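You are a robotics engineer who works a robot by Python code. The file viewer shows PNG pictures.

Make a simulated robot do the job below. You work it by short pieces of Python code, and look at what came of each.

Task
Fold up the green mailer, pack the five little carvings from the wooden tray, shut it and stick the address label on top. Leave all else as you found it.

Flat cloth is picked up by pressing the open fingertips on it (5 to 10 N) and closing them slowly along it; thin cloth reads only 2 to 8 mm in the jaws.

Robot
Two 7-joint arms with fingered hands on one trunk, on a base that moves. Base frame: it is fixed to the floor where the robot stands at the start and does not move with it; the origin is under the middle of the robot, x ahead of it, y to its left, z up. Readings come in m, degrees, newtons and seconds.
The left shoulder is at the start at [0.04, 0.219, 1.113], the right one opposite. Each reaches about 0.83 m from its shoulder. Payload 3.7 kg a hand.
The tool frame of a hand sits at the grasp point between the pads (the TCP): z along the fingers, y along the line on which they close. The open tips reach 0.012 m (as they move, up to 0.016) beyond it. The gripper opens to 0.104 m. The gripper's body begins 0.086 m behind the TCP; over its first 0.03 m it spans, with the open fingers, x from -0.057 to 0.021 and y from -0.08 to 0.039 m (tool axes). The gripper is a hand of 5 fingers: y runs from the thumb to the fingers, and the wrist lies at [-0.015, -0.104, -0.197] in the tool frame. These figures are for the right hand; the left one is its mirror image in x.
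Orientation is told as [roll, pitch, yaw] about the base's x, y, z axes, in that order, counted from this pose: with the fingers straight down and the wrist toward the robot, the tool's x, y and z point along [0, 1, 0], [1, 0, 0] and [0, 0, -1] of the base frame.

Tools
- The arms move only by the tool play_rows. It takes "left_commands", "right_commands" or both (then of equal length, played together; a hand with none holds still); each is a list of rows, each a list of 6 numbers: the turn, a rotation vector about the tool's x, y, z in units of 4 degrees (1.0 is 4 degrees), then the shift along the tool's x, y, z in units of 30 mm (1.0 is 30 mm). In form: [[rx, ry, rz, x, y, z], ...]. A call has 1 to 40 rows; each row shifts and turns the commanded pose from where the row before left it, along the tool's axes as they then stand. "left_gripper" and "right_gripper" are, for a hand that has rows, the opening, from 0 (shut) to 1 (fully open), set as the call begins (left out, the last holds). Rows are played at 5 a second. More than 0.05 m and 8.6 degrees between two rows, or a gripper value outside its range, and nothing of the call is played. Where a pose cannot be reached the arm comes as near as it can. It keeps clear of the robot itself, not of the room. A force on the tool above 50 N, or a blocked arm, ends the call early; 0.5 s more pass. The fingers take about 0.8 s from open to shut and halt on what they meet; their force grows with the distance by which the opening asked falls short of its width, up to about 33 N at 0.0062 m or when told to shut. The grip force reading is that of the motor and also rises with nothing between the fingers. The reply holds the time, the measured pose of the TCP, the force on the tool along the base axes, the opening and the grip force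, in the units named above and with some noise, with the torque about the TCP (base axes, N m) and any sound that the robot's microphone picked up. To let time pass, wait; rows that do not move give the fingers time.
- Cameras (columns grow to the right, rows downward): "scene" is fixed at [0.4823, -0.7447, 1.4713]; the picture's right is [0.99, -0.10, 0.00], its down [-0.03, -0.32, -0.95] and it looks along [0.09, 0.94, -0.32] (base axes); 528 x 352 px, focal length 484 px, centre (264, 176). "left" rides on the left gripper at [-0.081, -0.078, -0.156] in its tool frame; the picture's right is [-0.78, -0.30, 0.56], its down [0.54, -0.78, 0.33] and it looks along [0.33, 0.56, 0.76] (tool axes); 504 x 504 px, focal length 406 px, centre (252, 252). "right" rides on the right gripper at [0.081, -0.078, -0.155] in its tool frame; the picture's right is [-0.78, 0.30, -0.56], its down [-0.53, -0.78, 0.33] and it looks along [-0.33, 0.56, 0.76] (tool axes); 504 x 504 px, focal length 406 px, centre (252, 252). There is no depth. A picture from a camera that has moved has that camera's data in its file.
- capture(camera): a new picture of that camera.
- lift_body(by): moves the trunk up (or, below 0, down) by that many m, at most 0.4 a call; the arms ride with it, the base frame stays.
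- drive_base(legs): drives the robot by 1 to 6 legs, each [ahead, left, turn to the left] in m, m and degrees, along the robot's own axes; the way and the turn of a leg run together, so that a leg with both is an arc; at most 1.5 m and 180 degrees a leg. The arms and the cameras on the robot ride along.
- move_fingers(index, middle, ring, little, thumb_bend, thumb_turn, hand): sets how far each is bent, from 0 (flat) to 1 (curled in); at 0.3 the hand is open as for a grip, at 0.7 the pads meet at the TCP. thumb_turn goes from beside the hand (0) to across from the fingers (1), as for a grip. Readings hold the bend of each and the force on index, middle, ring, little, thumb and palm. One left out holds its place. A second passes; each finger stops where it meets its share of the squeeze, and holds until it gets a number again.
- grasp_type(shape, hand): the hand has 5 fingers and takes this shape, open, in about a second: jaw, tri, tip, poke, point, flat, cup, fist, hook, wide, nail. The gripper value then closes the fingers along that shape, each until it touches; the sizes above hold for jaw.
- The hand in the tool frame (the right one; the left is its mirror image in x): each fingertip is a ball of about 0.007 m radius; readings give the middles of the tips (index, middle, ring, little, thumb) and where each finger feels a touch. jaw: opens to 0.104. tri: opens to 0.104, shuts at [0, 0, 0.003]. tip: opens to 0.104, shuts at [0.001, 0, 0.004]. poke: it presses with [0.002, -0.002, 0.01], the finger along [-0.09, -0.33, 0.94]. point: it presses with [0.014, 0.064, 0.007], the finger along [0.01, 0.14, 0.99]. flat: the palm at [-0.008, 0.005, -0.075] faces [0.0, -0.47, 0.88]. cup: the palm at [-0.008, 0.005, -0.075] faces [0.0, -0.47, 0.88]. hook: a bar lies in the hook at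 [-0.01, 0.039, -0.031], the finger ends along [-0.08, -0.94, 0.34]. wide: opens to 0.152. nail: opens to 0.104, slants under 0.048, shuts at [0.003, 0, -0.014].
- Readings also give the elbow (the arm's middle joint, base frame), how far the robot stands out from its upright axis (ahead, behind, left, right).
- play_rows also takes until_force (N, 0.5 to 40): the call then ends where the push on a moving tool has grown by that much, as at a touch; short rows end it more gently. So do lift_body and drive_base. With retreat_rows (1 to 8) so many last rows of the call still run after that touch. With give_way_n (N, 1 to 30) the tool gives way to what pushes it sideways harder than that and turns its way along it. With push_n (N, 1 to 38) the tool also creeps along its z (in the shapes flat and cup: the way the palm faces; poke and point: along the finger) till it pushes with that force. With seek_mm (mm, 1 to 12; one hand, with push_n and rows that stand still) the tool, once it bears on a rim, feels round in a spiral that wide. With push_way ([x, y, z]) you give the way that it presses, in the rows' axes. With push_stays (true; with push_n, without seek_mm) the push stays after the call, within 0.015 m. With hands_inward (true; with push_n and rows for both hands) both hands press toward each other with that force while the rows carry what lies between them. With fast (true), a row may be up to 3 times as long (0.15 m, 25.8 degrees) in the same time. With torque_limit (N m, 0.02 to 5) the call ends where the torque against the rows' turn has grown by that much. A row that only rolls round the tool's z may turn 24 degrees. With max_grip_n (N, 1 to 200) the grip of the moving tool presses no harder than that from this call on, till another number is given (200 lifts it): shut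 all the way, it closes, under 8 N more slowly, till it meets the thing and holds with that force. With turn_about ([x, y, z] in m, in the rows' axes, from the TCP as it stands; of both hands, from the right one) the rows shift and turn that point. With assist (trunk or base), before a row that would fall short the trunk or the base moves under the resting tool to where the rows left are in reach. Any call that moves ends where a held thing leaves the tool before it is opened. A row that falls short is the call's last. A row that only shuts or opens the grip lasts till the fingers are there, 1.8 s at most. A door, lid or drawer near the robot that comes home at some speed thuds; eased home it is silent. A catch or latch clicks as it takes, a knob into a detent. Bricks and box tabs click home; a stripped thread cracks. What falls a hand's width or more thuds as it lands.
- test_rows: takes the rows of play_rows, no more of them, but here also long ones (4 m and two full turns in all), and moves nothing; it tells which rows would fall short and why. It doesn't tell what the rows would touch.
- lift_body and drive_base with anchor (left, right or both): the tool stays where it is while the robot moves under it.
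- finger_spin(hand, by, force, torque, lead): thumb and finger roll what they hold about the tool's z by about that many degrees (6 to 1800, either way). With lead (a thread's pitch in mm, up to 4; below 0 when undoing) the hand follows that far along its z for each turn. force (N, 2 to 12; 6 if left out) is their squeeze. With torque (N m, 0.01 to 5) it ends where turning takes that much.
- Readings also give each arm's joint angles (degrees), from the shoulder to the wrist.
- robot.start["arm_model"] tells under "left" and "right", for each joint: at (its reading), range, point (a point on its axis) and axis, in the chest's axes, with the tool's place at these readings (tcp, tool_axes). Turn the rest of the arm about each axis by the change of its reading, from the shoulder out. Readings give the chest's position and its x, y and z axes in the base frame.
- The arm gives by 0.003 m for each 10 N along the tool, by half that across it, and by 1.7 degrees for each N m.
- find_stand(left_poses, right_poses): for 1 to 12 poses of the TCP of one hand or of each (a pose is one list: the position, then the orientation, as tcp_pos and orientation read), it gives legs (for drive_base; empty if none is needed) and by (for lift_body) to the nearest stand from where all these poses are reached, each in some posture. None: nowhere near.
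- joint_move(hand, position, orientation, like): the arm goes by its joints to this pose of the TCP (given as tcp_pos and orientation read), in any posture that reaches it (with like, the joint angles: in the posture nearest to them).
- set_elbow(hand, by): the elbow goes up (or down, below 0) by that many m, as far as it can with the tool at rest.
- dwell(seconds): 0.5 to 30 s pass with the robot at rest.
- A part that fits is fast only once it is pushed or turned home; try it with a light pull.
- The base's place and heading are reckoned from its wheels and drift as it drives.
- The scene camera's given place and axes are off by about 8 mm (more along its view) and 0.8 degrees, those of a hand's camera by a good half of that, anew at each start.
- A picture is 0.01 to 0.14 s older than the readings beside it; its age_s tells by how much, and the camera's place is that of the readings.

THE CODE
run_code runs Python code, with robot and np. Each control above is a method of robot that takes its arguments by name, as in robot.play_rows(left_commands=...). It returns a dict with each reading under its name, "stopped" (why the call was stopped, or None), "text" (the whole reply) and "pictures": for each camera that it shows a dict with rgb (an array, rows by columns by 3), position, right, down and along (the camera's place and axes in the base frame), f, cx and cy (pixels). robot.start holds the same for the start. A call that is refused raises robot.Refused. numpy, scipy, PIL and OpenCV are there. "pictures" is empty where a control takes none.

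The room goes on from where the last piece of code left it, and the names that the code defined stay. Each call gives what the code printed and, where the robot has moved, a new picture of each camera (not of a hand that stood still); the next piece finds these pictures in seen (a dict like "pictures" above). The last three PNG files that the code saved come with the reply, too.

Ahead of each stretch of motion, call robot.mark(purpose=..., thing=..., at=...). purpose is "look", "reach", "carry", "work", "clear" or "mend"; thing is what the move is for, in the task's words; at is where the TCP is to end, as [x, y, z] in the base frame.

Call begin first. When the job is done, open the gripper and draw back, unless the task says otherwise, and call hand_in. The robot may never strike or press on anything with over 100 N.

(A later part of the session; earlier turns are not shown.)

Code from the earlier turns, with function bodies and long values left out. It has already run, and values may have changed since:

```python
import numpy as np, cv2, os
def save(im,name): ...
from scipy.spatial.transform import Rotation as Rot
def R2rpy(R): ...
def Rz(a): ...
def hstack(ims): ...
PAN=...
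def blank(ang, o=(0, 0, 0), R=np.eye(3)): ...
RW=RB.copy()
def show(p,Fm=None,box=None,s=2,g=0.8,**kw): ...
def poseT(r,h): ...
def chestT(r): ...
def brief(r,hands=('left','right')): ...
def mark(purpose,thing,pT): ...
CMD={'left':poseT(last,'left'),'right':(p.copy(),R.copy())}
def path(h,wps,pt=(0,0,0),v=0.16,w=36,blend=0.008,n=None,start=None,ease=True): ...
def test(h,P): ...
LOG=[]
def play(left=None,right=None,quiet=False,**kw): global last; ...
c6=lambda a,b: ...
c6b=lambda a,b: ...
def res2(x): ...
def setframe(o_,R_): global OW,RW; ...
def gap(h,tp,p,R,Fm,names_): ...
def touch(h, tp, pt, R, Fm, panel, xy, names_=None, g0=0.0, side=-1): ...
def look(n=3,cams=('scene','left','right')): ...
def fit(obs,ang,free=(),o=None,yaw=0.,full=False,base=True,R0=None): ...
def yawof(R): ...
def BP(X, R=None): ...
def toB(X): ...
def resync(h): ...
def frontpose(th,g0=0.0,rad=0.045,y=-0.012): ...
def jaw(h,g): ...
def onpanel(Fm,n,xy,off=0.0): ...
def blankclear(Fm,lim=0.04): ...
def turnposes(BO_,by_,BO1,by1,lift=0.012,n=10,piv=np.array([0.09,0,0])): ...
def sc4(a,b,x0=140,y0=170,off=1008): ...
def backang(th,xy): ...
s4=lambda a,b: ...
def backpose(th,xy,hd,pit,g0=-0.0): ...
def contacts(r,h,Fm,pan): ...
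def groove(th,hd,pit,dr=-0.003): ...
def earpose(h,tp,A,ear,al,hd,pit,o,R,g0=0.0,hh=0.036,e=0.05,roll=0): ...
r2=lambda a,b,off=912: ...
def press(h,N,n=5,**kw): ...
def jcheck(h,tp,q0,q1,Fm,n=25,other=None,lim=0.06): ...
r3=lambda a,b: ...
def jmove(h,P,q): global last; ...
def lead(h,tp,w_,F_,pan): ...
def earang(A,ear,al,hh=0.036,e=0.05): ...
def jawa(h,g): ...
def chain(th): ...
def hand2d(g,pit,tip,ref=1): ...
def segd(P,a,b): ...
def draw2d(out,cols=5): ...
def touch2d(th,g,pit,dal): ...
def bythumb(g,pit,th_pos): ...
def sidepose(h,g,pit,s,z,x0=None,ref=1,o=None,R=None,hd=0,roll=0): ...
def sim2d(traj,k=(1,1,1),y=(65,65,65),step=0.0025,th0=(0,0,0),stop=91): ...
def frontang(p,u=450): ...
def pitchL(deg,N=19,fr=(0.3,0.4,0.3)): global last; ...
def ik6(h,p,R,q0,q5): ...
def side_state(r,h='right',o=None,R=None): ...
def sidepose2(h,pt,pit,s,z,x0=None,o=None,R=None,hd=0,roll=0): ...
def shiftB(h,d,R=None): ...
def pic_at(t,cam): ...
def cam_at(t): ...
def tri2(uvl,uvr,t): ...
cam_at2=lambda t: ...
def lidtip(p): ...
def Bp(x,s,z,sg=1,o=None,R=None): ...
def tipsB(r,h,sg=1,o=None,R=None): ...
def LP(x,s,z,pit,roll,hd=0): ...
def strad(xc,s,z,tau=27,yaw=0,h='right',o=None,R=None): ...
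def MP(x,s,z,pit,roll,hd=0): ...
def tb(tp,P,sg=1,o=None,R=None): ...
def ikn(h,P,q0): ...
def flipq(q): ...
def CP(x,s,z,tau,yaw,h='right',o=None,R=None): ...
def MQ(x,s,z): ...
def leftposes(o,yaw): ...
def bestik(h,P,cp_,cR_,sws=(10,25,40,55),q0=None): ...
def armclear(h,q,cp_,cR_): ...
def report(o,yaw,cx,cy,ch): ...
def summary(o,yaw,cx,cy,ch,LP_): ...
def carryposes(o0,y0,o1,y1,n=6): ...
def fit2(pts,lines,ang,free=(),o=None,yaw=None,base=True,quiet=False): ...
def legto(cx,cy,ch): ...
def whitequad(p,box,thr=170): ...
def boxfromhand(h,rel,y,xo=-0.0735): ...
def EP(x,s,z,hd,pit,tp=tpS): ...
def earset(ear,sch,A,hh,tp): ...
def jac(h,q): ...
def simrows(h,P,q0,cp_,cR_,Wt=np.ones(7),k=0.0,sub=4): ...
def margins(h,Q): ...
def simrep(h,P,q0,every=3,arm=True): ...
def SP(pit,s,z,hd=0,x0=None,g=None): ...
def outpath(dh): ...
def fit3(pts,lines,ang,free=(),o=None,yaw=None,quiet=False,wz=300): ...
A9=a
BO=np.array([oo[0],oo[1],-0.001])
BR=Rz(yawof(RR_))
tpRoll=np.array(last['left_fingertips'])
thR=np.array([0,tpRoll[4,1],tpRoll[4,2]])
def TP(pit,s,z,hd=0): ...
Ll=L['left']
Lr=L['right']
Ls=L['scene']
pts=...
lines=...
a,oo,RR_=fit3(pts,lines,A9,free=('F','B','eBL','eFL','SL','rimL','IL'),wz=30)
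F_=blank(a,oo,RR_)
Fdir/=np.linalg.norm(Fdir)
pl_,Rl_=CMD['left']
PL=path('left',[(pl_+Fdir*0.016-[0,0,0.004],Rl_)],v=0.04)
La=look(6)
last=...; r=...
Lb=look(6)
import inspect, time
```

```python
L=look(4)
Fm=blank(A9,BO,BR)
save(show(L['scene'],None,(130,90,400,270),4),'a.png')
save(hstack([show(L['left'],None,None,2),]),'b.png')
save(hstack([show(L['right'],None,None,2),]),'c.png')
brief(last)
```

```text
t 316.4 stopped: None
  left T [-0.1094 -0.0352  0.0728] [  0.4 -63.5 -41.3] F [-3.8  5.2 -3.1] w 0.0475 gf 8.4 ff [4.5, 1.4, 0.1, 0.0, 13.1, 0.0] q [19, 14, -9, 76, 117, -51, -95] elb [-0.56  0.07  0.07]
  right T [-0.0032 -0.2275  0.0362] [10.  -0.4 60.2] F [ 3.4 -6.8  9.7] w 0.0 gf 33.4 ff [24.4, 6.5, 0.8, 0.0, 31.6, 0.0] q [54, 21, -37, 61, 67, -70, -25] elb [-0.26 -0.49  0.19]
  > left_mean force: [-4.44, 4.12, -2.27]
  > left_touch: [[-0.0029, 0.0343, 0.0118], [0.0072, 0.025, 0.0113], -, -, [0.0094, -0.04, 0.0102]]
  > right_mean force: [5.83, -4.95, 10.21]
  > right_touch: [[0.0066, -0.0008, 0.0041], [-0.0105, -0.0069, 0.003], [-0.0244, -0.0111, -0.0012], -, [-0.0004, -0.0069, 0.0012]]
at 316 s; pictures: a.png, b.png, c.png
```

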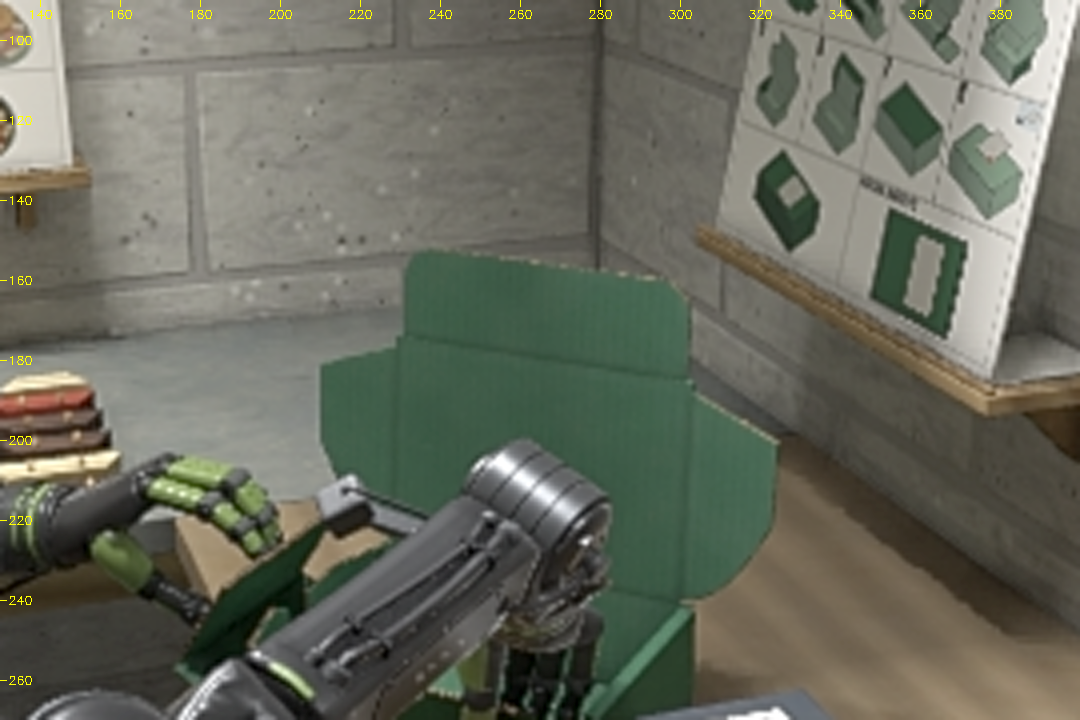

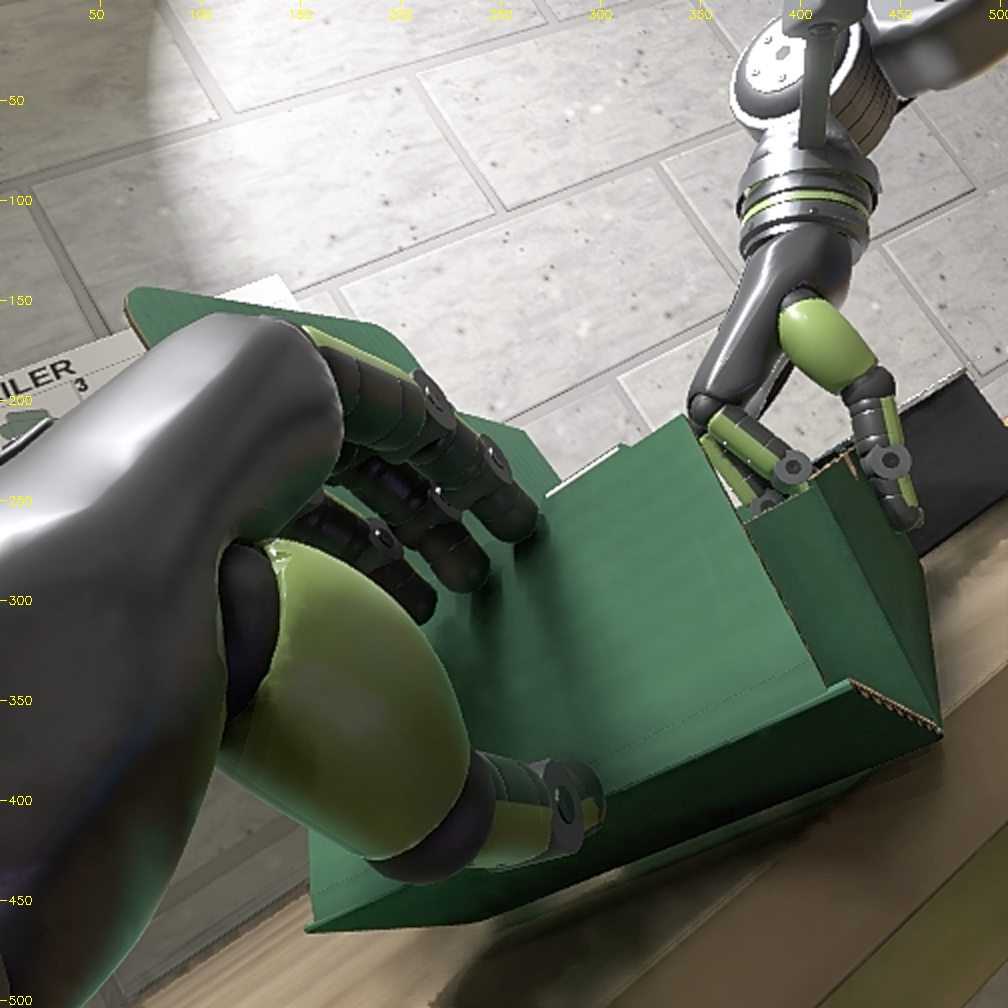

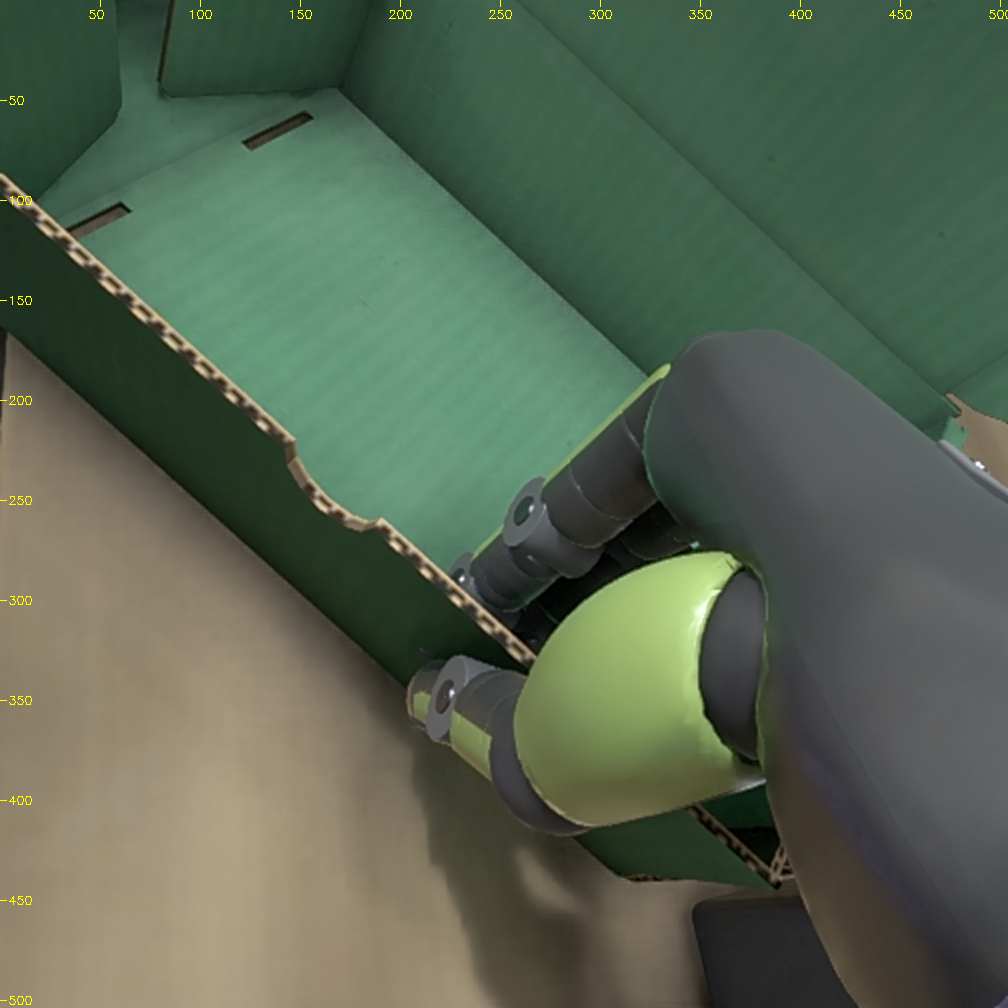

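```python
pl,pr,ps=L['left'],L['right'],L['scene']
pts=[(pl,'IL',(-0.0692,0.26),(344,207)),(pl,'IL',(-0.0725,0.1935),(413,343)),(pl,'SL',(-0.076,0.1875),(425,340.5)),(pl,'SL',(0.076,0.1875),(152.5,465)),(pl,'base',(-0.076,0.117),(470,366.5)),(pl,'F',(-0.144,0.1155),(425,226.5)),
(pr,'base',(0.076,0.115,0.001),(170,44)),(pr,'eBL',(0.078,0.182),(84,48)),(pr,'eFL',(-0.078,0.182),(59,57))]
lines=[(pr,'F',(-0.144,-0.1),(-0.144,0.1),[(0,89),(140,217),(195,265),(265,330)]),(pr,'base',(0.075,-0.1,0.001),(0.075,0.1,0.001),[(170,44),(322,186)]),(pr,'base',(-0.077,-0.1,-0.001),(-0.077,0.1,-0.001),[(5,168),(200,340)]),(pr,'B',(0.145,-0.1,0.001),(0.145,0.1,0.001),[(260,0),(470,196)])]
a,oo,RR=fit3(pts,lines,A9,free=('F','B','eFL','eBL','SL','rimL','IL'),o=(0.018,-0.142,-0.001),yaw=44.5)
Fm=blank(a,oo,RR)
save(show(pl,Fm,(130,130,504,504),3),'a.png'); save(show(pr,Fm,(0,0,504,504),2),'b.png'); save(show(ps,Fm,(130,120,400,352),4),'c.png')
print(tipsB(last,'left',-1,oo,RR)); print(np.array(last['left_fingertips']))
print(tipsB(last,'right',-1,oo,RR))
```

```text
fit o [ 0.021  -0.1415  0.0016] yaw,pitch,roll [44.7 -1.1  0.2] {'F': 81.3, 'B': 86.5, 'eFL': 77.5, 'eBL': 74.2, 'SL': 28.2, 'rimL': -5.9, 'IL': 98.3} res [ -3.5   3.9   1.   -1.9   2.4  -2.5   1.3   1.3   1.3  -4.6 -12.4   7.5  -0.6  -2.5  -0.7   0.5  -0.7   1.1   5.8   3.3   3.6   1.   -0.4  -3.2  -1.3  -3.3
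  -0.2  -1. ]
[[-20.3 -33.   96.9]
 [ -4.5 -36.4  91.8]
 [ 11.7 -42.1  91.7]
 [ 26.7 -52.7  98.4]
 [-14.2 -64.8  35.7]]
[[-0.0055  0.0318  0.0035]
 [ 0.0106  0.0264  0.0037]
 [ 0.0272  0.0246 -0.0004]
 [ 0.0429  0.0267 -0.0119]
 [ 0.004  -0.0368  0.0026]]
[[-76.8 153.8  32.4]
 [-75.4 171.3  31.2]
 [-74.6 188.1  33. ]
 [-62.8 202.7  39.2]
 [-88.  161.3  33.6]]
at 316 s; pictures: a.png, b.png, c.png
```

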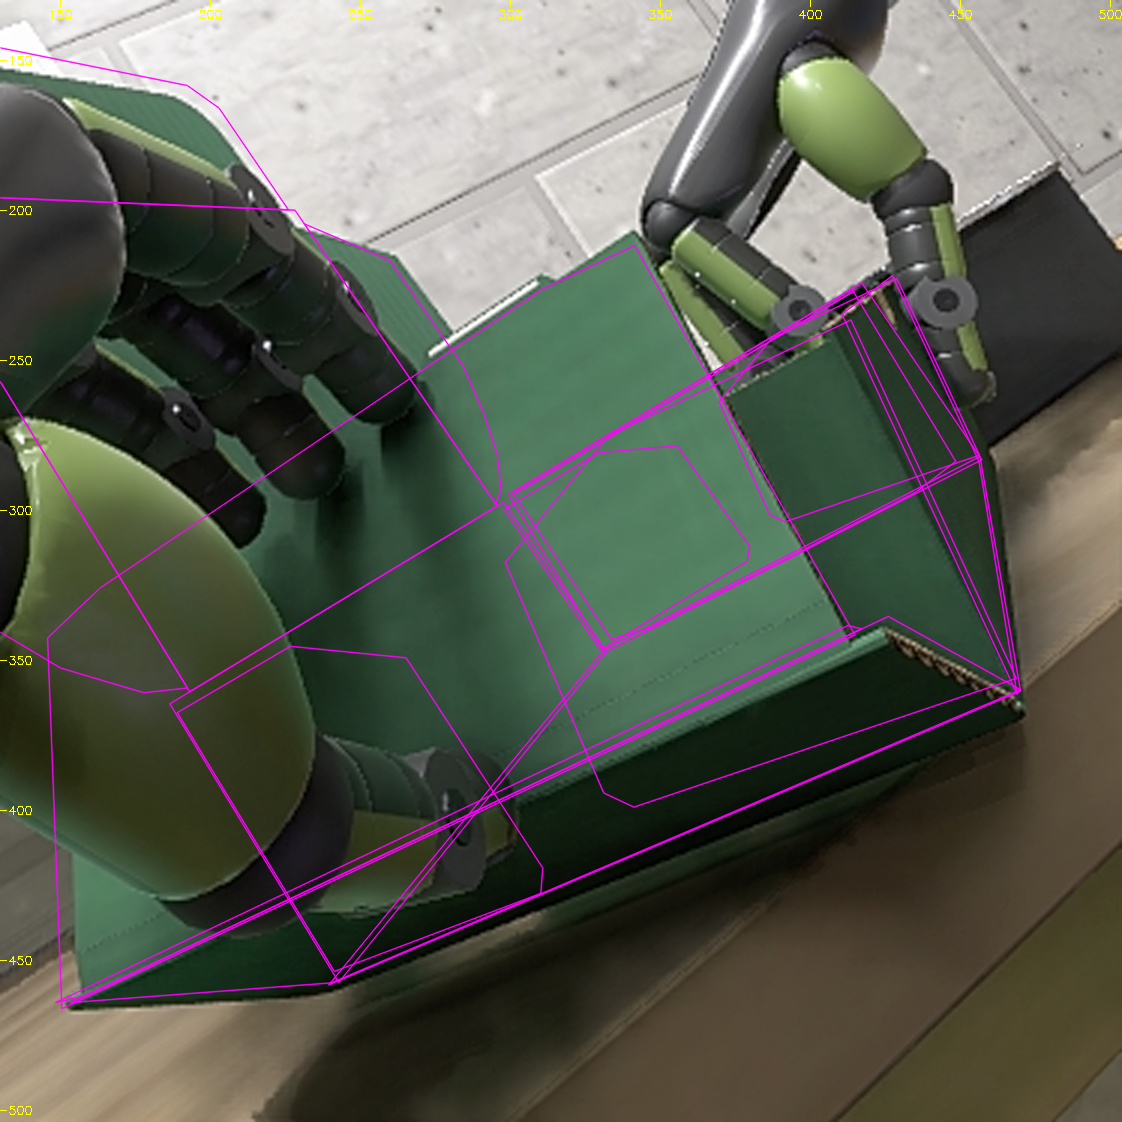

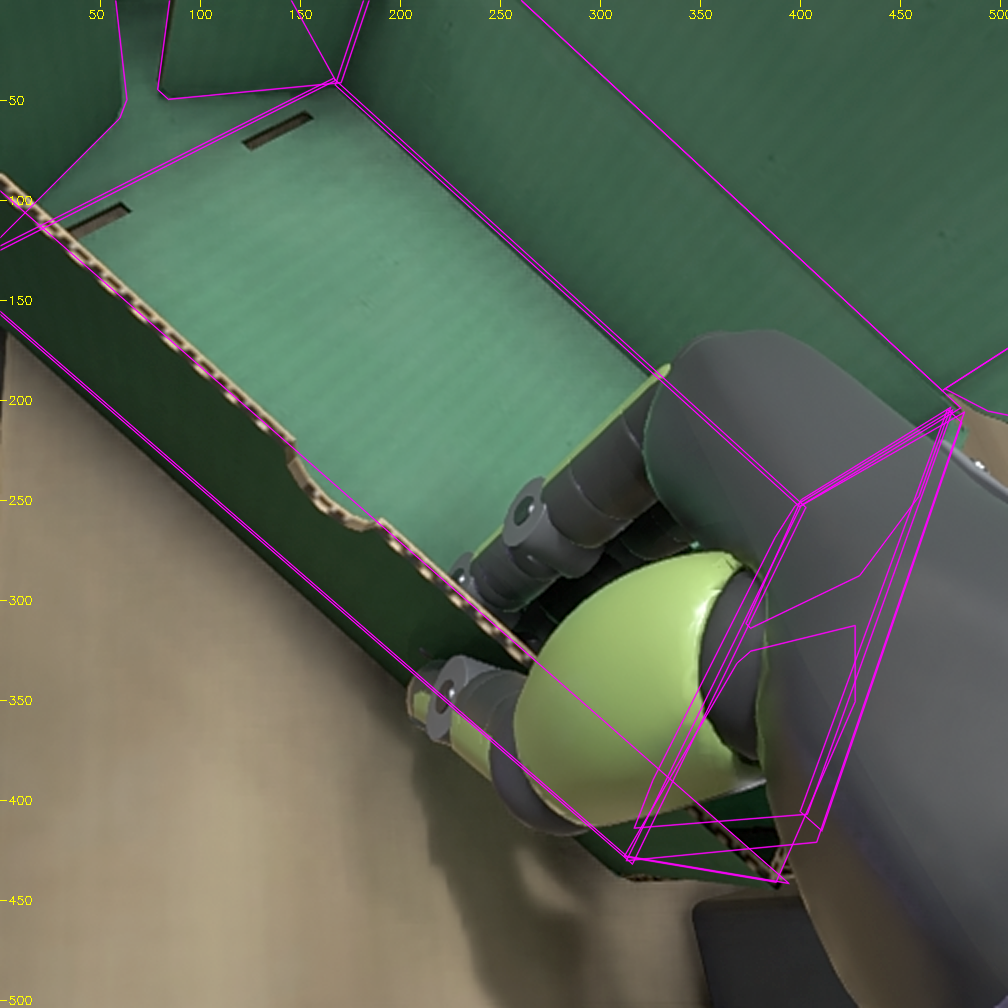

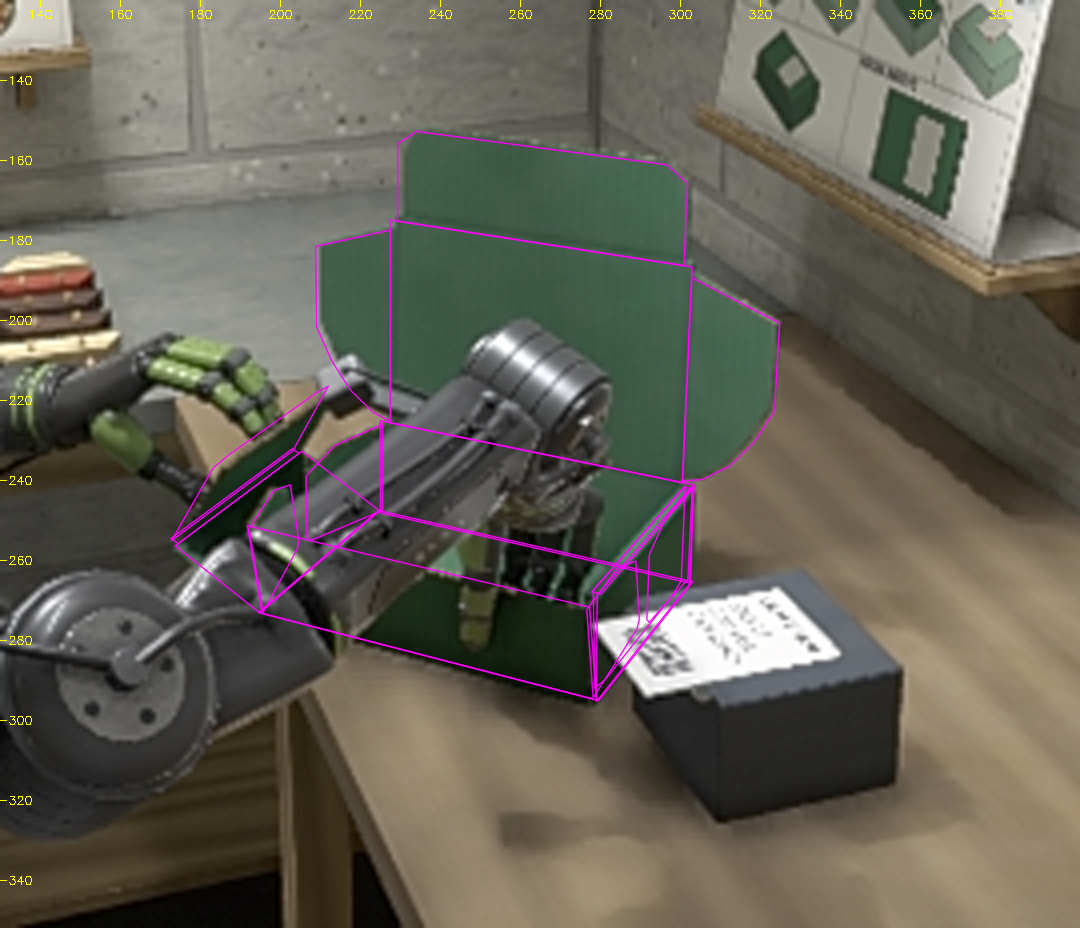

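```python
print(len(LOG))
for i,r in enumerate(LOG):
    o_=[]
    for h in ('left','right'):
        if h+'_force' not in r: continue
        p,R=poseT(r,h)
        o_.append('%s %s %s F%s w%.3f ff%s'%(h[0],np.round(p*1000).astype(int).tolist(),np.round(R2rpy(R)).astype(int).tolist(),np.round(RW.T@np.array(r[h+'_force'])).astype(int).tolist(),r[h+'_grip_width'],np.round(np.array(r[h+'_finger forces'])[:5],1).tolist()))
    print(i,r['time'],' | '.join(o_), '' if not r['stopped'] else str(r['stopped'])[:25])
save(show(pl,None,(270,190,480,400),5,0.6),'a.png')
```

```text
-1, -33] F[-5, 1, 18] w0.104 ff[0.1, 18.8, 0.0, 0.0, 0.1] | r [-108, -137, 50] [0, 14, 38] F[-1, -1, 1] w0.000 ff[0.0, 0.7, 0.0, 0.0, 0.1] 
32 149.3 l [-58, 96, 10] [0, -1, -33] F[-3, 2, 18] w0.104 ff[0.0, 17.9, 0.0, 0.0, 0.0] | r [-217, -257, 36] [0, -32, 58] F[0, 0, 1] w0.000 ff[0.0, 0.0, 0.1, 0.0, 0.0] 
33 154.1 l [-58, 95, 9] [0, -1, -33] F[-2, 0, 18] w0.104 ff[0.0, 17.6, 0.1, 0.0, 0.2] | r [-145, -143, 44] [0, -64, 58] F[0, 0, -1] w0.052 ff[0.0, 1.1, 0.0, 0.1, 0.1] 
34 164.3 l [-53, 92, 27] [0, 16, -33] F[2, -1, 17] w0.062 ff[0.0, 17.9, 0.1, 0.1, 1.1] | r [-94, -61, 83] [0, -56, 58] F[-2, -2, 1] w0.052 ff[0.0, 3.2, 0.1, 0.0, 0.0] 
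35 166.9 l [-53, 93, 27] [0, 16, -33] F[1, 0, 17] w0.062 ff[0.1, 18.4, 0.0, 0.0, 1.8] | r [-83, -47, 74] [-1, -25, 58] F[-2, -1, 5] w0.051 ff[0.0, 5.3, 0.0, 0.0, 0.7] stopped in row 11 (right 
36 168.4 l [-54, 93, 27] [0, 16, -33] F[0, 1, 19] w0.062 ff[0.1, 18.7, 0.0, 0.0, 1.8] | r [-84, -51, 65] [0, -24, 58] F[0, -2, 13] w0.054 ff[0.6, 12.1, 0.0, 0.0, 0.0] 
37 169.4 l [-54, 94, 27] [0, 16, -33] F[1, 1, 19] w0.062 ff[0.0, 18.1, 0.1, 0.0, 1.1] | r [-88, -55, 62] [-1, -25, 58] F[2, 3, 26] w0.053 ff[5.6, 6.8, 13.5, 0.0, 0.0] 
38 171.5 l [-54, 92, 28] [0, 16, -33] F[0, 0, 18] w0.062 ff[0.0, 18.5, 0.1, 0.0, 1.4] | r [-93, -59, 82] [1, -39, 58] F[-1, -2, 1] w0.041 ff[0.6, 0.1, 0.0, 0.1, 2.0] 
39 173.1 l [-54, 92, 28] [0, 16, -33] F[1, -1, 20] w0.062 ff[0.0, 18.8, 0.1, 0.0, 1.2] | r [-93, -58, 78] [0, -33, 58] F[-1, 1, 1] w0.047 ff[0.1, 2.0, 0.0, 0.0, 0.0] stopped in row 6 (right h
40 175.3 l [-54, 92, 28] [0, 16, -33] F[0, 0, 20] w0.062 ff[0.0, 18.9, 0.1, 0.0, 1.4] | r [-88, -54, 50] [0, -25, 58] F[1, 1, 5] w0.046 ff[0.6, 3.3, 0.1, 0.0, 0.1] 
41 176.6 l [-54, 92, 28] [0, 16, -33] F[0, -1, 19] w0.062 ff[0.1, 18.9, 0.0, 0.0, 0.9] | r [-93, -61, 44] [-1, -23, 58] F[3, 4, 10] w0.048 ff[4.7, 5.0, 0.8, 0.0, 0.0] 
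42 178.7 l [-54, 92, 28] [0, 16, -33] F[0, 0, 19] w0.062 ff[0.0, 18.7, 0.0, 0.1, 1.2] | r [-95, -64, 41] [0, -22, 58] F[2, 1, 5] w0.043 ff[4.0, 1.9, 1.0, 0.0, 1.9] 
43 179.2 l [-54, 92, 28] [0, 16, -33] F[1, -1, 19] w0.062 ff[0.0, 19.0, 0.0, 0.1, 1.3] | r [-94, -64, 41] [0, -22, 58] F[2, 0, 5] w0.043 ff[3.8, 1.8, 1.4, 0.0, 1.7] 
44 181.6 l [-54, 92, 27] [0, 16, -33] F[1, 0, 17] w0.062 ff[0.0, 18.2, 0.1, 0.1, 0.9] | r [-91, -59, 42] [-1, -22, 59] F[-1, -2, 13] w0.033 ff[5.0, 2.9, 3.1, 1.9, 10.1] 
45 183.1 l [-54, 92, 26] [0, 16, -33] F[1, 0, 18] w0.061 ff[0.0, 18.0, 0.0, 0.1, 0.6] | r [-91, -58, 40] [-1, -23, 59] F[-3, -3, 25] w0.033 ff[6.2, 3.4, 3.8, 5.3, 13.4] 
46 185.0 l [-54, 92, 28] [0, 16, -33] F[1, -1, 20] w0.062 ff[0.0, 19.4, 0.0, 0.0, 1.5] | r [-87, -50, 57] [0, -21, 58] F[-1, -2, -1] w0.049 ff[0.6, 0.0, 0.0, 0.0, 3.1] 
47 186.7 l [-54, 92, 28] [0, 16, -33] F[0, -1, 20] w0.062 ff[0.0, 19.4, 0.0, 0.0, 1.3] | r [-84, -48, 43] [0, -18, 58] F[-3, -5, 5] w0.047 ff[1.0, 0.0, 0.8, 0.0, 6.5] 
48 190.6 l [-54, 92, 28] [0, 16, -33] F[1, 0, 20] w0.062 ff[0.1, 19.7, 0.0, 0.0, 1.4] | r [-106, -80, 69] [0, -28, 58] F[1, 0, 2] w0.048 ff[0.0, 1.8, 0.1, 0.0, 0.0] 
49 192.7 l [-54, 92, 28] [0, 16, -33] F[-1, 0, 19] w0.062 ff[0.0, 19.5, 0.1, 0.0, 1.6] | r [-84, -45, 66] [0, -21, 58] F[-1, -2, 2] w0.050 ff[0.0, 0.4, 0.0, 0.0, 2.6] 
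50 194.4 l [-54, 92, 28] [0, 16, -33] F[1, 0, 18] w0.062 ff[0.0, 18.7, 0.0, 0.1, 1.5] | r [-82, -45, 49] [0, -16, 58] F[-5, -6, 6] w0.050 ff[0.9, 1.8, 0.0, 0.0, 7.0] 
51 198.0 l [-55, 92, 28] [0, 16, -33] F[1, -1, 19] w0.062 ff[0.0, 19.0, 0.1, 0.1, 0.8] | r [-105, -76, 69] [-1, -27, 58] F[1, 5, 15] w0.042 ff[7.1, 1.9, 6.2, 0.0, 0.0] 
52 201.2 l [-54, 94, 28] [0, 16, -33] F[1, -1, 18] w0.061 ff[0.0, 18.6, 0.0, 0.0, 0.5] | r [-103, -74, 68] [-1, -28, 58] F[1, 5, 29] w0.040 ff[19.6, 0.4, 8.6, 0.1, 0.1] 
53 211.8 l [-57, 92, 27] [-1, 15, -33] F[-1, 0, 2] w0.061 ff[0.0, 1.3, 0.2, 0.1, 0.2] | r [-99, -72, 70] [-1, -29, 59] F[0, 2, 6] w0.074 ff[5.0, 0.1, 1.3, 0.0, 0.0] stopped in row 3 (left ha
54 214.4 l [-113, -2, 56] [-20, -7, -31] F[-2, 1, 1] w0.062 ff[0.0, 0.0, 0.1, 0.0, 1.1] | r [-101, -73, 70] [-1, -28, 59] F[1, 0, 7] w0.074 ff[4.8, 0.1, 0.8, 0.0, 0.0] 
55 217.1 l [-109, -29, 49] [-36, -15, -30] F[1, 1, 1] w0.157 ff[0.1, 1.3, 0.0, 0.0, 0.1] | r [-98, -72, 68] [-1, -28, 59] F[0, 2, 4] w0.072 ff[2.3, 0.0, 1.0, 0.0, 0.0] 
56 220.1 l [-111, -32, 38] [-35, -15, -30] F[0, 1, 2] w0.157 ff[0.0, 1.6, 0.0, 0.0, 0.0] | r [-156, -169, 139] [-1, -28, 59] F[0, 0, 0] w0.069 ff[0.0, 0.1, 0.0, 0.0, 0.1] 
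57 228.2 l [-112, -30, 39] [-35, -15, -30] F[1, 2, 0] w0.157 ff[0.0, 1.7, 0.1, 0.0, 0.0] | r [-78, -74, 42] [65, 0, -29] F[-1, -1, 0] w0.169 ff[0.0, 0.0, 0.0, 0.0, 1.2] 
58 230.1 l [-109, -23, 47] [-29, -5, -38] F[1, 2, 1] w0.157 ff[0.0, 1.8, 0.0, 0.1, 0.0] | r [-23, -115, 48] [71, 0, -29] F[-2, -2, 0] w0.166 ff[0.0, 0.1, 0.0, 0.0, 1.8] 
59 239.5 l [-114, -46, 48] [-29, -5, -38] F[0, 3, 0] w0.126 ff[0.0, 2.7, 0.0, 0.1, 1.1] | r [-24, -116, 49] [71, 0, -29] F[-1, -3, 0] w0.096 ff[0.5, 0.1, 0.0, 0.0, 2.8] 
60 241.2 l [-122, -57, 50] [-29, -4, -38] F[1, 5, -1] w0.126 ff[0.1, 4.0, 0.1, 0.1, 1.1] | r [-24, -116, 49] [71, 0, -29] F[-2, -5, 0] w0.097 ff[1.6, 0.1, 0.0, 0.0, 3.8] 
61 243.1 l [-121, -59, 35] [-29, -6, -38] F[-1, 7, 10] w0.129 ff[6.8, 5.5, 0.0, 0.1, 1.6] | r [-24, -116, 49] [71, 0, -29] F[-1, -4, 1] w0.095 ff[1.6, 0.0, 0.0, 0.0, 4.1] 
62 245.0 l [-120, -59, 24] [-29, -8, -38] F[-2, 5, 16] w0.133 ff[15.5, 3.6, 0.1, 0.0, 1.9] | r [-24, -116, 49] [71, 0, -29] F[-1, -3, 0] w0.095 ff[1.6, 0.0, 0.0, 0.0, 3.3] 
63 247.2 l [-118, -63, 30] [-28, -11, -39] F[1, 0, 10] w0.142 ff[10.9, 3.6, 0.1, 0.0, 0.0] | r [-24, -127, 50] [71, 0, -30] F[0, 0, 0] w0.095 ff[0.1, 0.0, 0.1, 0.0, 0.0] stopped in row 3 (right h
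64 249.5 l [-54, 99, 42] [0, 2, -32] F[-1, -1, 1] w0.154 ff[0.0, 0.0, 0.0, 0.1, 0.0] | r [-111, -186, 88] [70, 0, -44] F[0, 0, 1] w0.095 ff[0.1, 0.0, 0.0, 0.0, 0.1] 
65 256.9 l [-42, 102, 39] [0, 0, -38] F[0, 0, 0] w0.044 ff[0.0, 0.1, 0.1, 0.0, 0.0] | r [-90, -439, 189] [0, -18, 18] F[0, 1, 0] w0.098 ff[0.1, 0.1, 0.1, 0.1, 0.0] 
66 259.2 l [-42, 102, 39] [0, 0, -38] F[0, 0, 0] w0.000 ff[16.7, 5.5, 2.0, 0.0, 24.1] | r [-90, -439, 189] [0, -18, 18] F[1, 0, -1] w0.098 ff[0.1, 0.0, 0.1, 0.0, 0.1] 
67 266.2 l [-90, -160, 39] [0, 0, 43] F[0, 0, 1] w0.000 ff[14.4, 7.3, 1.9, 0.1, 23.2] | r [-71, -419, 189] [0, -18, 33] F[-1, 1, 0] w0.098 ff[0.1, 0.0, 0.0, 0.0, 0.1] 
68 270.9 l [-192, -143, 35] [0, -32, 45] F[0, 1, -1] w0.031 ff[0.0, 0.0, 0.1, 0.0, 0.0] | r [-49, -189, 40] [10, 0, 76] F[-1, -1, 0] w0.036 ff[0.1, 0.0, 0.1, 0.0, 0.0] 
69 272.7 l [-192, -143, 35] [0, -32, 45] F[0, 0, 1] w0.031 ff[0.2, 0.0, 0.0, 0.1, 0.0] | r [-8, -225, 38] [10, 0, 61] F[1, 0, -1] w0.036 ff[0.1, 0.1, 0.0, 0.1, 0.0] 
70 275.5 l [-192, -143, 35] [0, -32, 45] F[-1, 0, 1] w0.002 ff[0.1, 0.1, 0.0, 0.0, 0.1] | r [-7, -226, 39] [11, 0, 61] F[0, 1, 1] w0.000 ff[18.2, 8.5, 3.1, 0.0, 29.7] 
71 279.1 l [-112, -104, 37] [0, -20, -56] F[-2, 2, 0] w0.003 ff[1.7, 0.0, 0.0, 0.1, 0.0] | r [-7, -224, 37] [10, 0, 61] F[0, 0, 5] w0.000 ff[20.9, 7.9, 3.3, 0.0, 32.6] 
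72 283.8 l [-76, -64, 40] [0, -10, -20] F[-1, 1, 2] w0.002 ff[0.0, 0.0, 1.1, 0.0, 0.0] | r [-7, -224, 36] [10, 0, 61] F[0, -1, 5] w0.000 ff[21.4, 8.2, 3.3, 0.1, 32.6] 
73 288.7 l [-251, 43, -31] [0, -55, -30] F[-1, 0, 0] w0.002 ff[0.1, 0.0, 0.1, 0.1, 0.0] | r [-7, -224, 36] [10, 0, 61] F[1, 0, 4] w0.000 ff[20.8, 9.1, 3.0, 0.1, 33.0] 
74 293.9 l [-244, 46, -28] [0, -55, -31] F[-1, 0, 1] w0.002 ff[0.0, 0.0, 0.1, 0.1, 0.0] | r [-7, -224, 36] [10, 0, 61] F[1, -2, 5] w0.000 ff[19.6, 8.5, 3.0, 0.1, 31.9] 
75 297.4 l [-146, -34, 72] [0, -64, -38] F[-1, 1, 0] w0.047 ff[1.6, 0.1, 0.0, 0.0, 0.0] | r [-7, -224, 37] [10, -1, 60] F[-1, -2, 12] w0.000 ff[23.4, 8.0, 2.1, 0.1, 33.3] 
76 299.9 l [-104, -40, 75] [0, -63, -40] F[-10, 17, -2] w0.035 ff[1.1, 0.0, 0.0, 0.1, 21.8] | r [0, -231, 37] [10, -1, 60] F[9, -14, 11] w0.000 ff[29.1, 6.0, 0.1, 0.0, 34.9] 
77 301.4 l [-109, -36, 72] [0, -63, -41] F[-1, 5, -2] w0.047 ff[3.6, 0.7, 0.0, 0.1, 11.2] | r [-4, -228, 37] [10, 0, 60] F[5, -6, 12] w0.000 ff[24.1, 6.7, 0.5, 0.0, 30.4]
at 316 s; pictures: a.png
```

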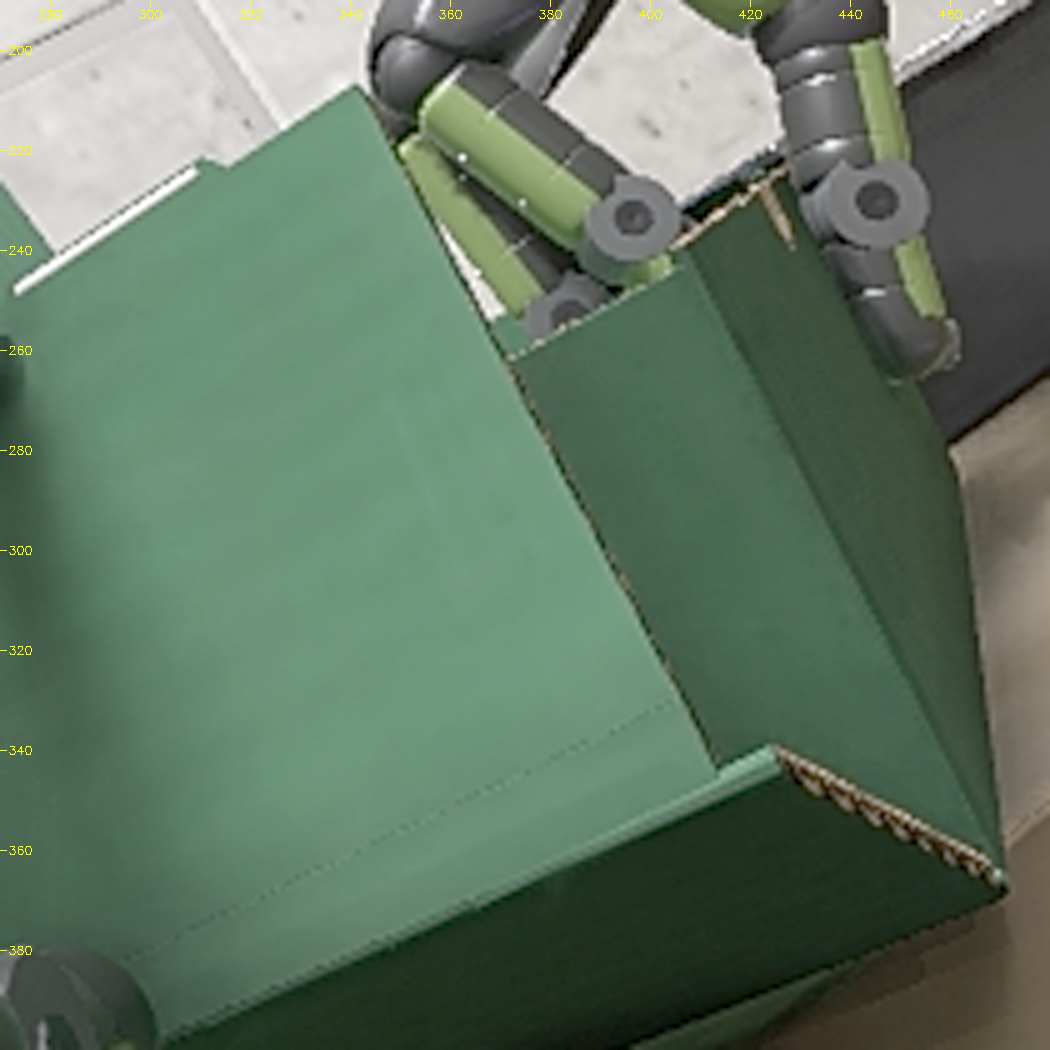

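```python
ptsL=[(pl,'IL',(-0.0692,0.26,-0.001),(341.4,207.4)),(pl,'IL',(-0.0725,0.1935,-0.001),(405,330)),(pl,'SL',(-0.076,0.1878,-0.0007),(425,339.4)),(pl,'SL',(0.076,0.1878,-0.0007),(152.5,465)),(pl,'base',(-0.0765,0.1175,-0.001),(471.4,367.6)),(pl,'F',(-0.1435,0.1155,-0.0005),(408,240)),(pl,'base',(-0.077,-0.117,-0.001),(462,284))]
linesL=[(pl,'eFL',(-0.1425,0.115,-0.001),(-0.14,0.16,-0.001),[(372,262),(400,245)]),(pl,'SL',(-0.07,0.117,-0.001),(0.07,0.117,-0.001),[(243,460),(350,414)])]
A10=dict(A9); A10.update(F=83,B=85,eFL=76,eBL=74,SL=29,rimL=88,IL=2)
aL,oL,RL=fit3(ptsL,linesL,A10,free=('F','SL','rimL','IL'),o=(0.02,-0.142,-0.001),yaw=44.5)
print(tipsB(last,'left',-1,oL,RL))
ptsR=[(pr,'base',(0.075,0.115,0.001),(170,44)),(pr,'eBL',(0.078,0.182,0.001),(84,48)),(pr,'eFL',(-0.078,0.182,0.001),(59,57)),(pr,'base',(-0.077,-0.117,-0.001),(310,438))]
linesR=[(pr,'F',(-0.144,-0.1),(-0.144,0.1),[(0,89),(140,217),(195,265),(265,330)]),(pr,'base',(0.075,-0.1,0.001),(0.075,0.1,0.001),[(170,44),(322,186)]),(pr,'base',(-0.077,-0.1,-0.001),(-0.077,0.1,-0.001),[(5,168),(200,340)]),(pr,'B',(0.145,-0.1,0.001),(0.145,0.1,0.001),[(260,0),(470,196)])]
aR,oR,RR_=fit3(ptsR,linesR,A10,free=('F','B','eFL','eBL'),o=(0.02,-0.142,-0.001),yaw=44.5)
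print(tipsB(last,'right',-1,oR,RR_))
save(show(pl,blank(aL,oL,RL),(130,180,504,504),3),'a.png'); save(show(pr,blank(aR,oR,RR_),(0,0,504,504),2),'b.png')
print(CMD['left'][0],R2rpy(CMD['left'][1]),poseT(last,'left')[0]); print(CMD['right'][0],R2rpy(CMD['right'][1]),poseT(last,'right')[0])
```

```text
fit o [ 0.021  -0.1417  0.0008] yaw,pitch,roll [44.2 -1.5  0.5] {'F': 84.3, 'SL': 29.1, 'rimL': 42.2, 'IL': 52.7} res [-0.5  0.5 -0.  -0.2 -0.4  1.   0.1 -0.9  1.7 -1.  -0.4 -0.4 -0.8  0.6 -1.1  0.7 -0.5  1.6]
[[-20.7 -33.4  97.4]
 [ -5.  -36.9  92. ]
 [ 11.1 -42.8  91.8]
 [ 26.1 -53.5  98.4]
 [-15.4 -65.   36. ]]
fit o [ 0.0192 -0.143   0.0028] yaw,pitch,roll [43.7 -0.   0. ] {'F': 82.0, 'B': 86.0, 'eFL': 76.9, 'eBL': 73.9} res [-0.8 -0.1  0.3 -0.2 -0.4  0.6 -0.   0.5  0.5 -0.5  0.8 -0.5  0.3 -0.6 -1.7 -0.  -0.1  0.6]
[[-74.3 155.4  29.6]
 [-72.6 172.9  28.4]
 [-71.6 189.7  30.2]
 [-59.6 204.1  36.5]
 [-85.4 163.2  30.6]]
[-0.1083 -0.0375  0.0749] [  0.     -64.     -41.1399] [-0.1094 -0.0352  0.0728]
[-0.0071 -0.2256  0.03  ] [10.      0.     60.3447] [-0.0032 -0.2275  0.0362]
at 316 s; pictures: a.png, b.png
```

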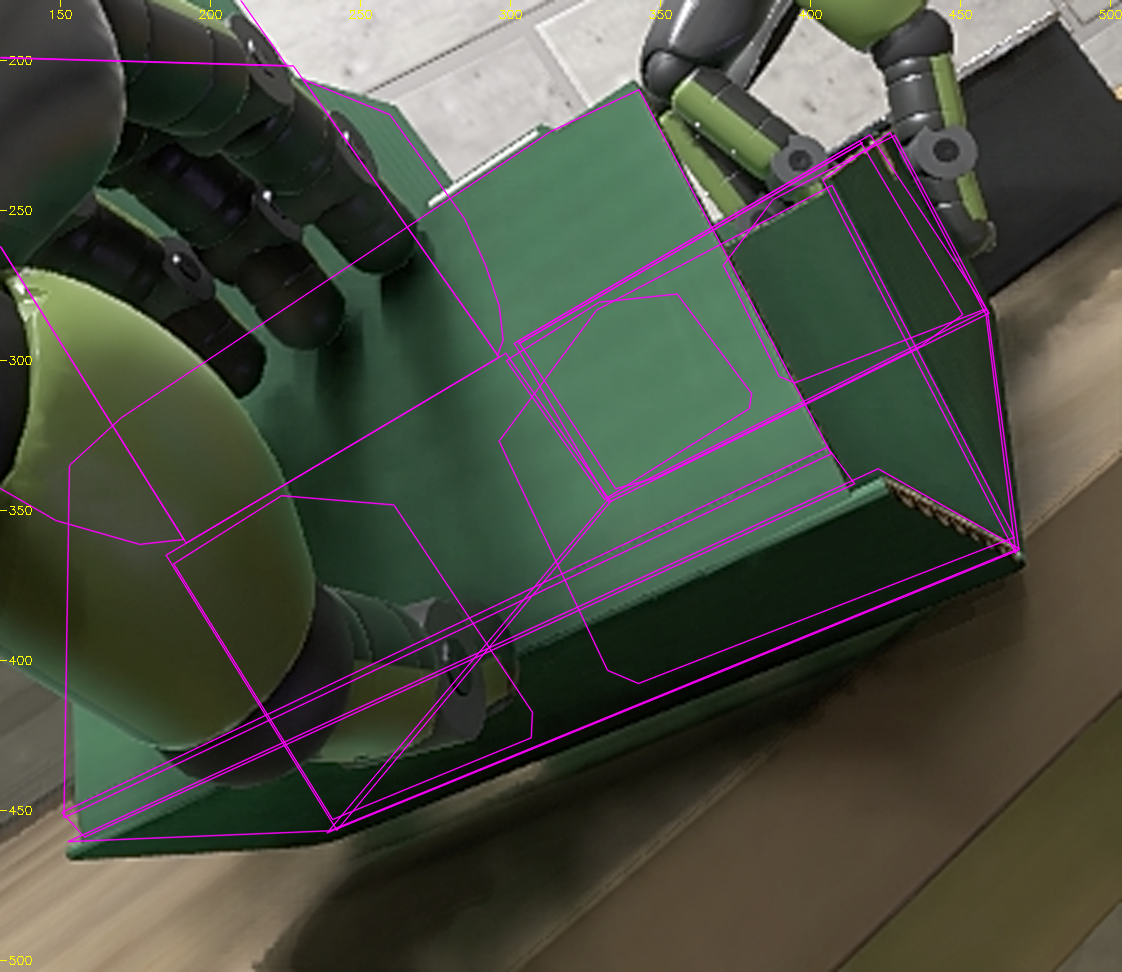

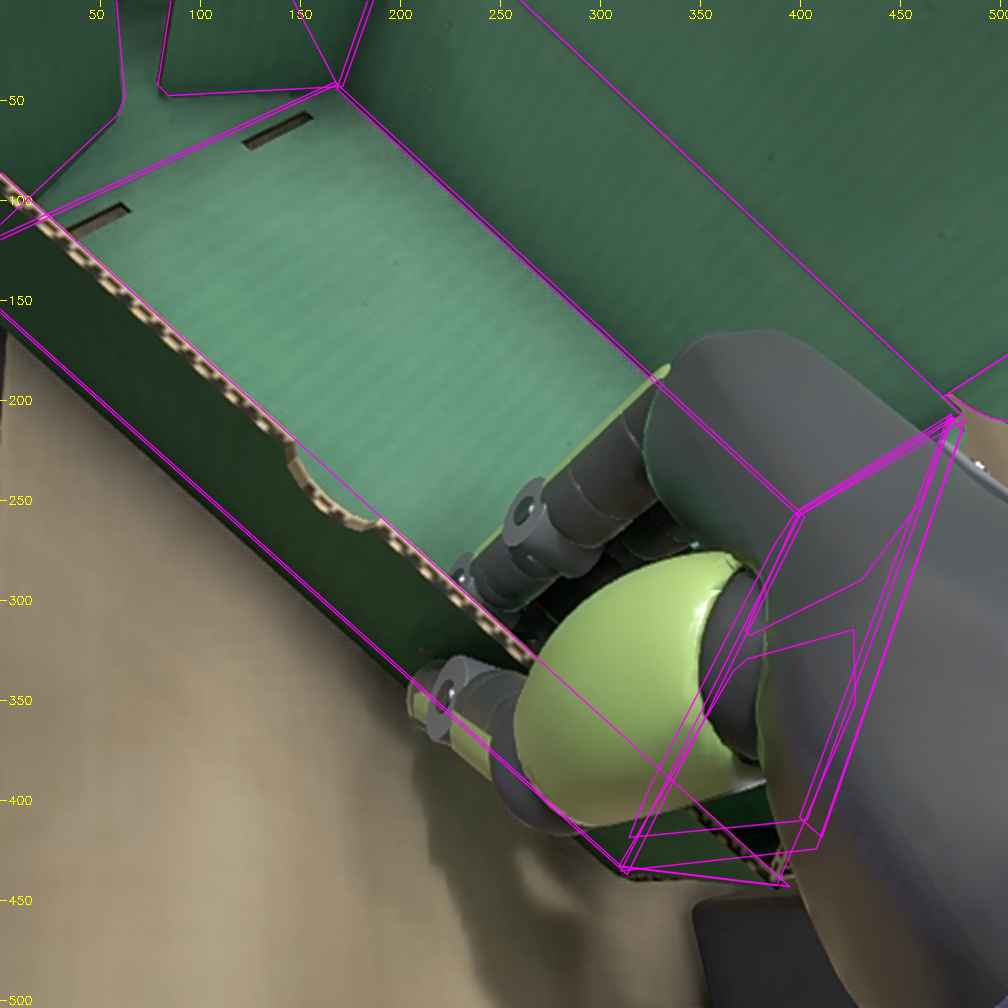

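```python
BO=np.array([0.021,-0.1417,-0.001]); BR=Rz(44.2)
pL,RLh=poseT(last,'left')
tips=np.array(last['left_fingertips']); print(tb(tips,(pL,RLh),-1))
tch=np.array([[-0.0029,0.0343,0.0118],[0.0072,0.025,0.0113],[0.0094,-0.04,0.0102]]); print('touch',tb(tch,(pL,RLh),-1))
# free (unloaded) tips at this opening from the log
print(np.array(LOG[75]['left_fingertips']), LOG[75]['left_grip_width'])
tF=np.array(LOG[75]['left_fingertips']); print('cmd free tips',tb(tF,CMD['left'],-1))
Fm=blank(aL,oL,RL)
for pan,xy in (('SL',(-0.015,0.1875)),('IL',(-0.015,0.1935)),('IL',(-0.015,0.26)),('base',(-0.015,0.117))):
    Rp,t=Fm[pan]; X=t+Rp@np.array([*xy,0]); print(pan,tb(np.zeros((1,3)),(X,np.eye(3)),-1))
Fm=blank(aR,oR,RR_)
for pan,sg_ in (('eFL',-1),('eBL',1)):
    Rp,t=Fm[pan]; print(pan,[tb(np.zeros((1,3)),(t+Rp@np.array([sg_*x,y,0]),np.eye(3)),-1,oR,RR_)[0] for x,y in ((0.078,0.182),(0.126,0.186),(0.14,0.16),(0.1425,0.115))])
print(thR,tpRoll)
```

```text
[[-23, -33, 100], [-7, -36, 95], [9, -42, 95], [24, -53, 102], [-16, -65, 39]]
touch [[-20, -24, 98], [-10, -30, 90], [-10, -60, 33]]
[[-0.0069  0.0313  0.0037]
 [ 0.0105  0.0308  0.0049]
 [ 0.0274  0.0298  0.0009]
 [ 0.0426  0.0314 -0.0128]
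 [ 0.0003 -0.0309  0.0026]] 0.0467
cmd free tips [[-26, -30, 101], [-8, -31, 100], [8, -36, 101], [23, -49, 109], [-21, -59, 46]]
SL [[-16, -61, 36]]
IL [[-16, -63, 42]]
IL [[-18, -25, 97]]
base [[-15, 0, 1]]
eFL [[-12, -13, 10], [-14, -14, 58], [-41, -8, 68], [-85, 2, 65]]
eBL [[12, -17, 5], [11, -18, 54], [37, -10, 66], [81, 2, 65]]
[ 0.     -0.0309  0.0026] [[-0.0069  0.0313  0.0037]
 [ 0.0105  0.0308  0.0049]
 [ 0.0274  0.0298  0.0009]
 [ 0.0426  0.0314 -0.0128]
 [ 0.0003 -0.0309  0.0026]]
at 316 s; pictures: none, as the robot has not moved
```

```python
def rotB(P,s,z,deg,ds=0,dz=0):
    # turn pose P about the box-X line through (s,z) at the left end (positive folds inward), then shift
    c=Bp(0,s,z,-1); Q=Rot.from_rotvec(BR[:,0]*np.radians(deg)).as_matrix()
    return (c+Q@(P[0]-c)+BR@np.array([0,-ds,dz]),Q@P[1])
P0L=CMD['left']
P1=rotB(P0L,-0.060,0.034,27,0.0012,-0.0016)
print(R2rpy(P1[1]),tb(tF,P1,-1))
PL=path('left',[rotB(P0L,-0.060,0.034,13.5,0.0008,-0.0008),P1],pt=thR,v=0.05,w=18)
cp,cR=chestT(last)
Q=simrep('left',PL,last['left_joint angles'],every=4); print(len(PL),test('left',PL))
```

```text
[  2.6488 -37.0472 -43.2424] [[-26, -2, 79], [-8, -3, 78], [8, -7, 82], [23, -15, 94], [-21, -53, 43]]
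   0 [19, 14, -9, 76, 117, -51, -95] m 37 err 2 ('bench', 98, array([-0.56,  0.06,  0.07]))
   4 [22, 20, -16, 81, 108, -45, -81] m 43 err 0 ('bench', 122, array([-0.55,  0.09,  0.08]))
   8 [29, 26, -28, 85, 91, -40, -59] m 49 err 0 ('parts', 115, array([-0.53,  0.12,  0.11]))
   10 [31, 27, -30, 86, 87, -41, -53] m 50 err 0 ('parts', 114, array([-0.53,  0.13,  0.12]))
11 every row is in reach
at 316 s; pictures: scene
```

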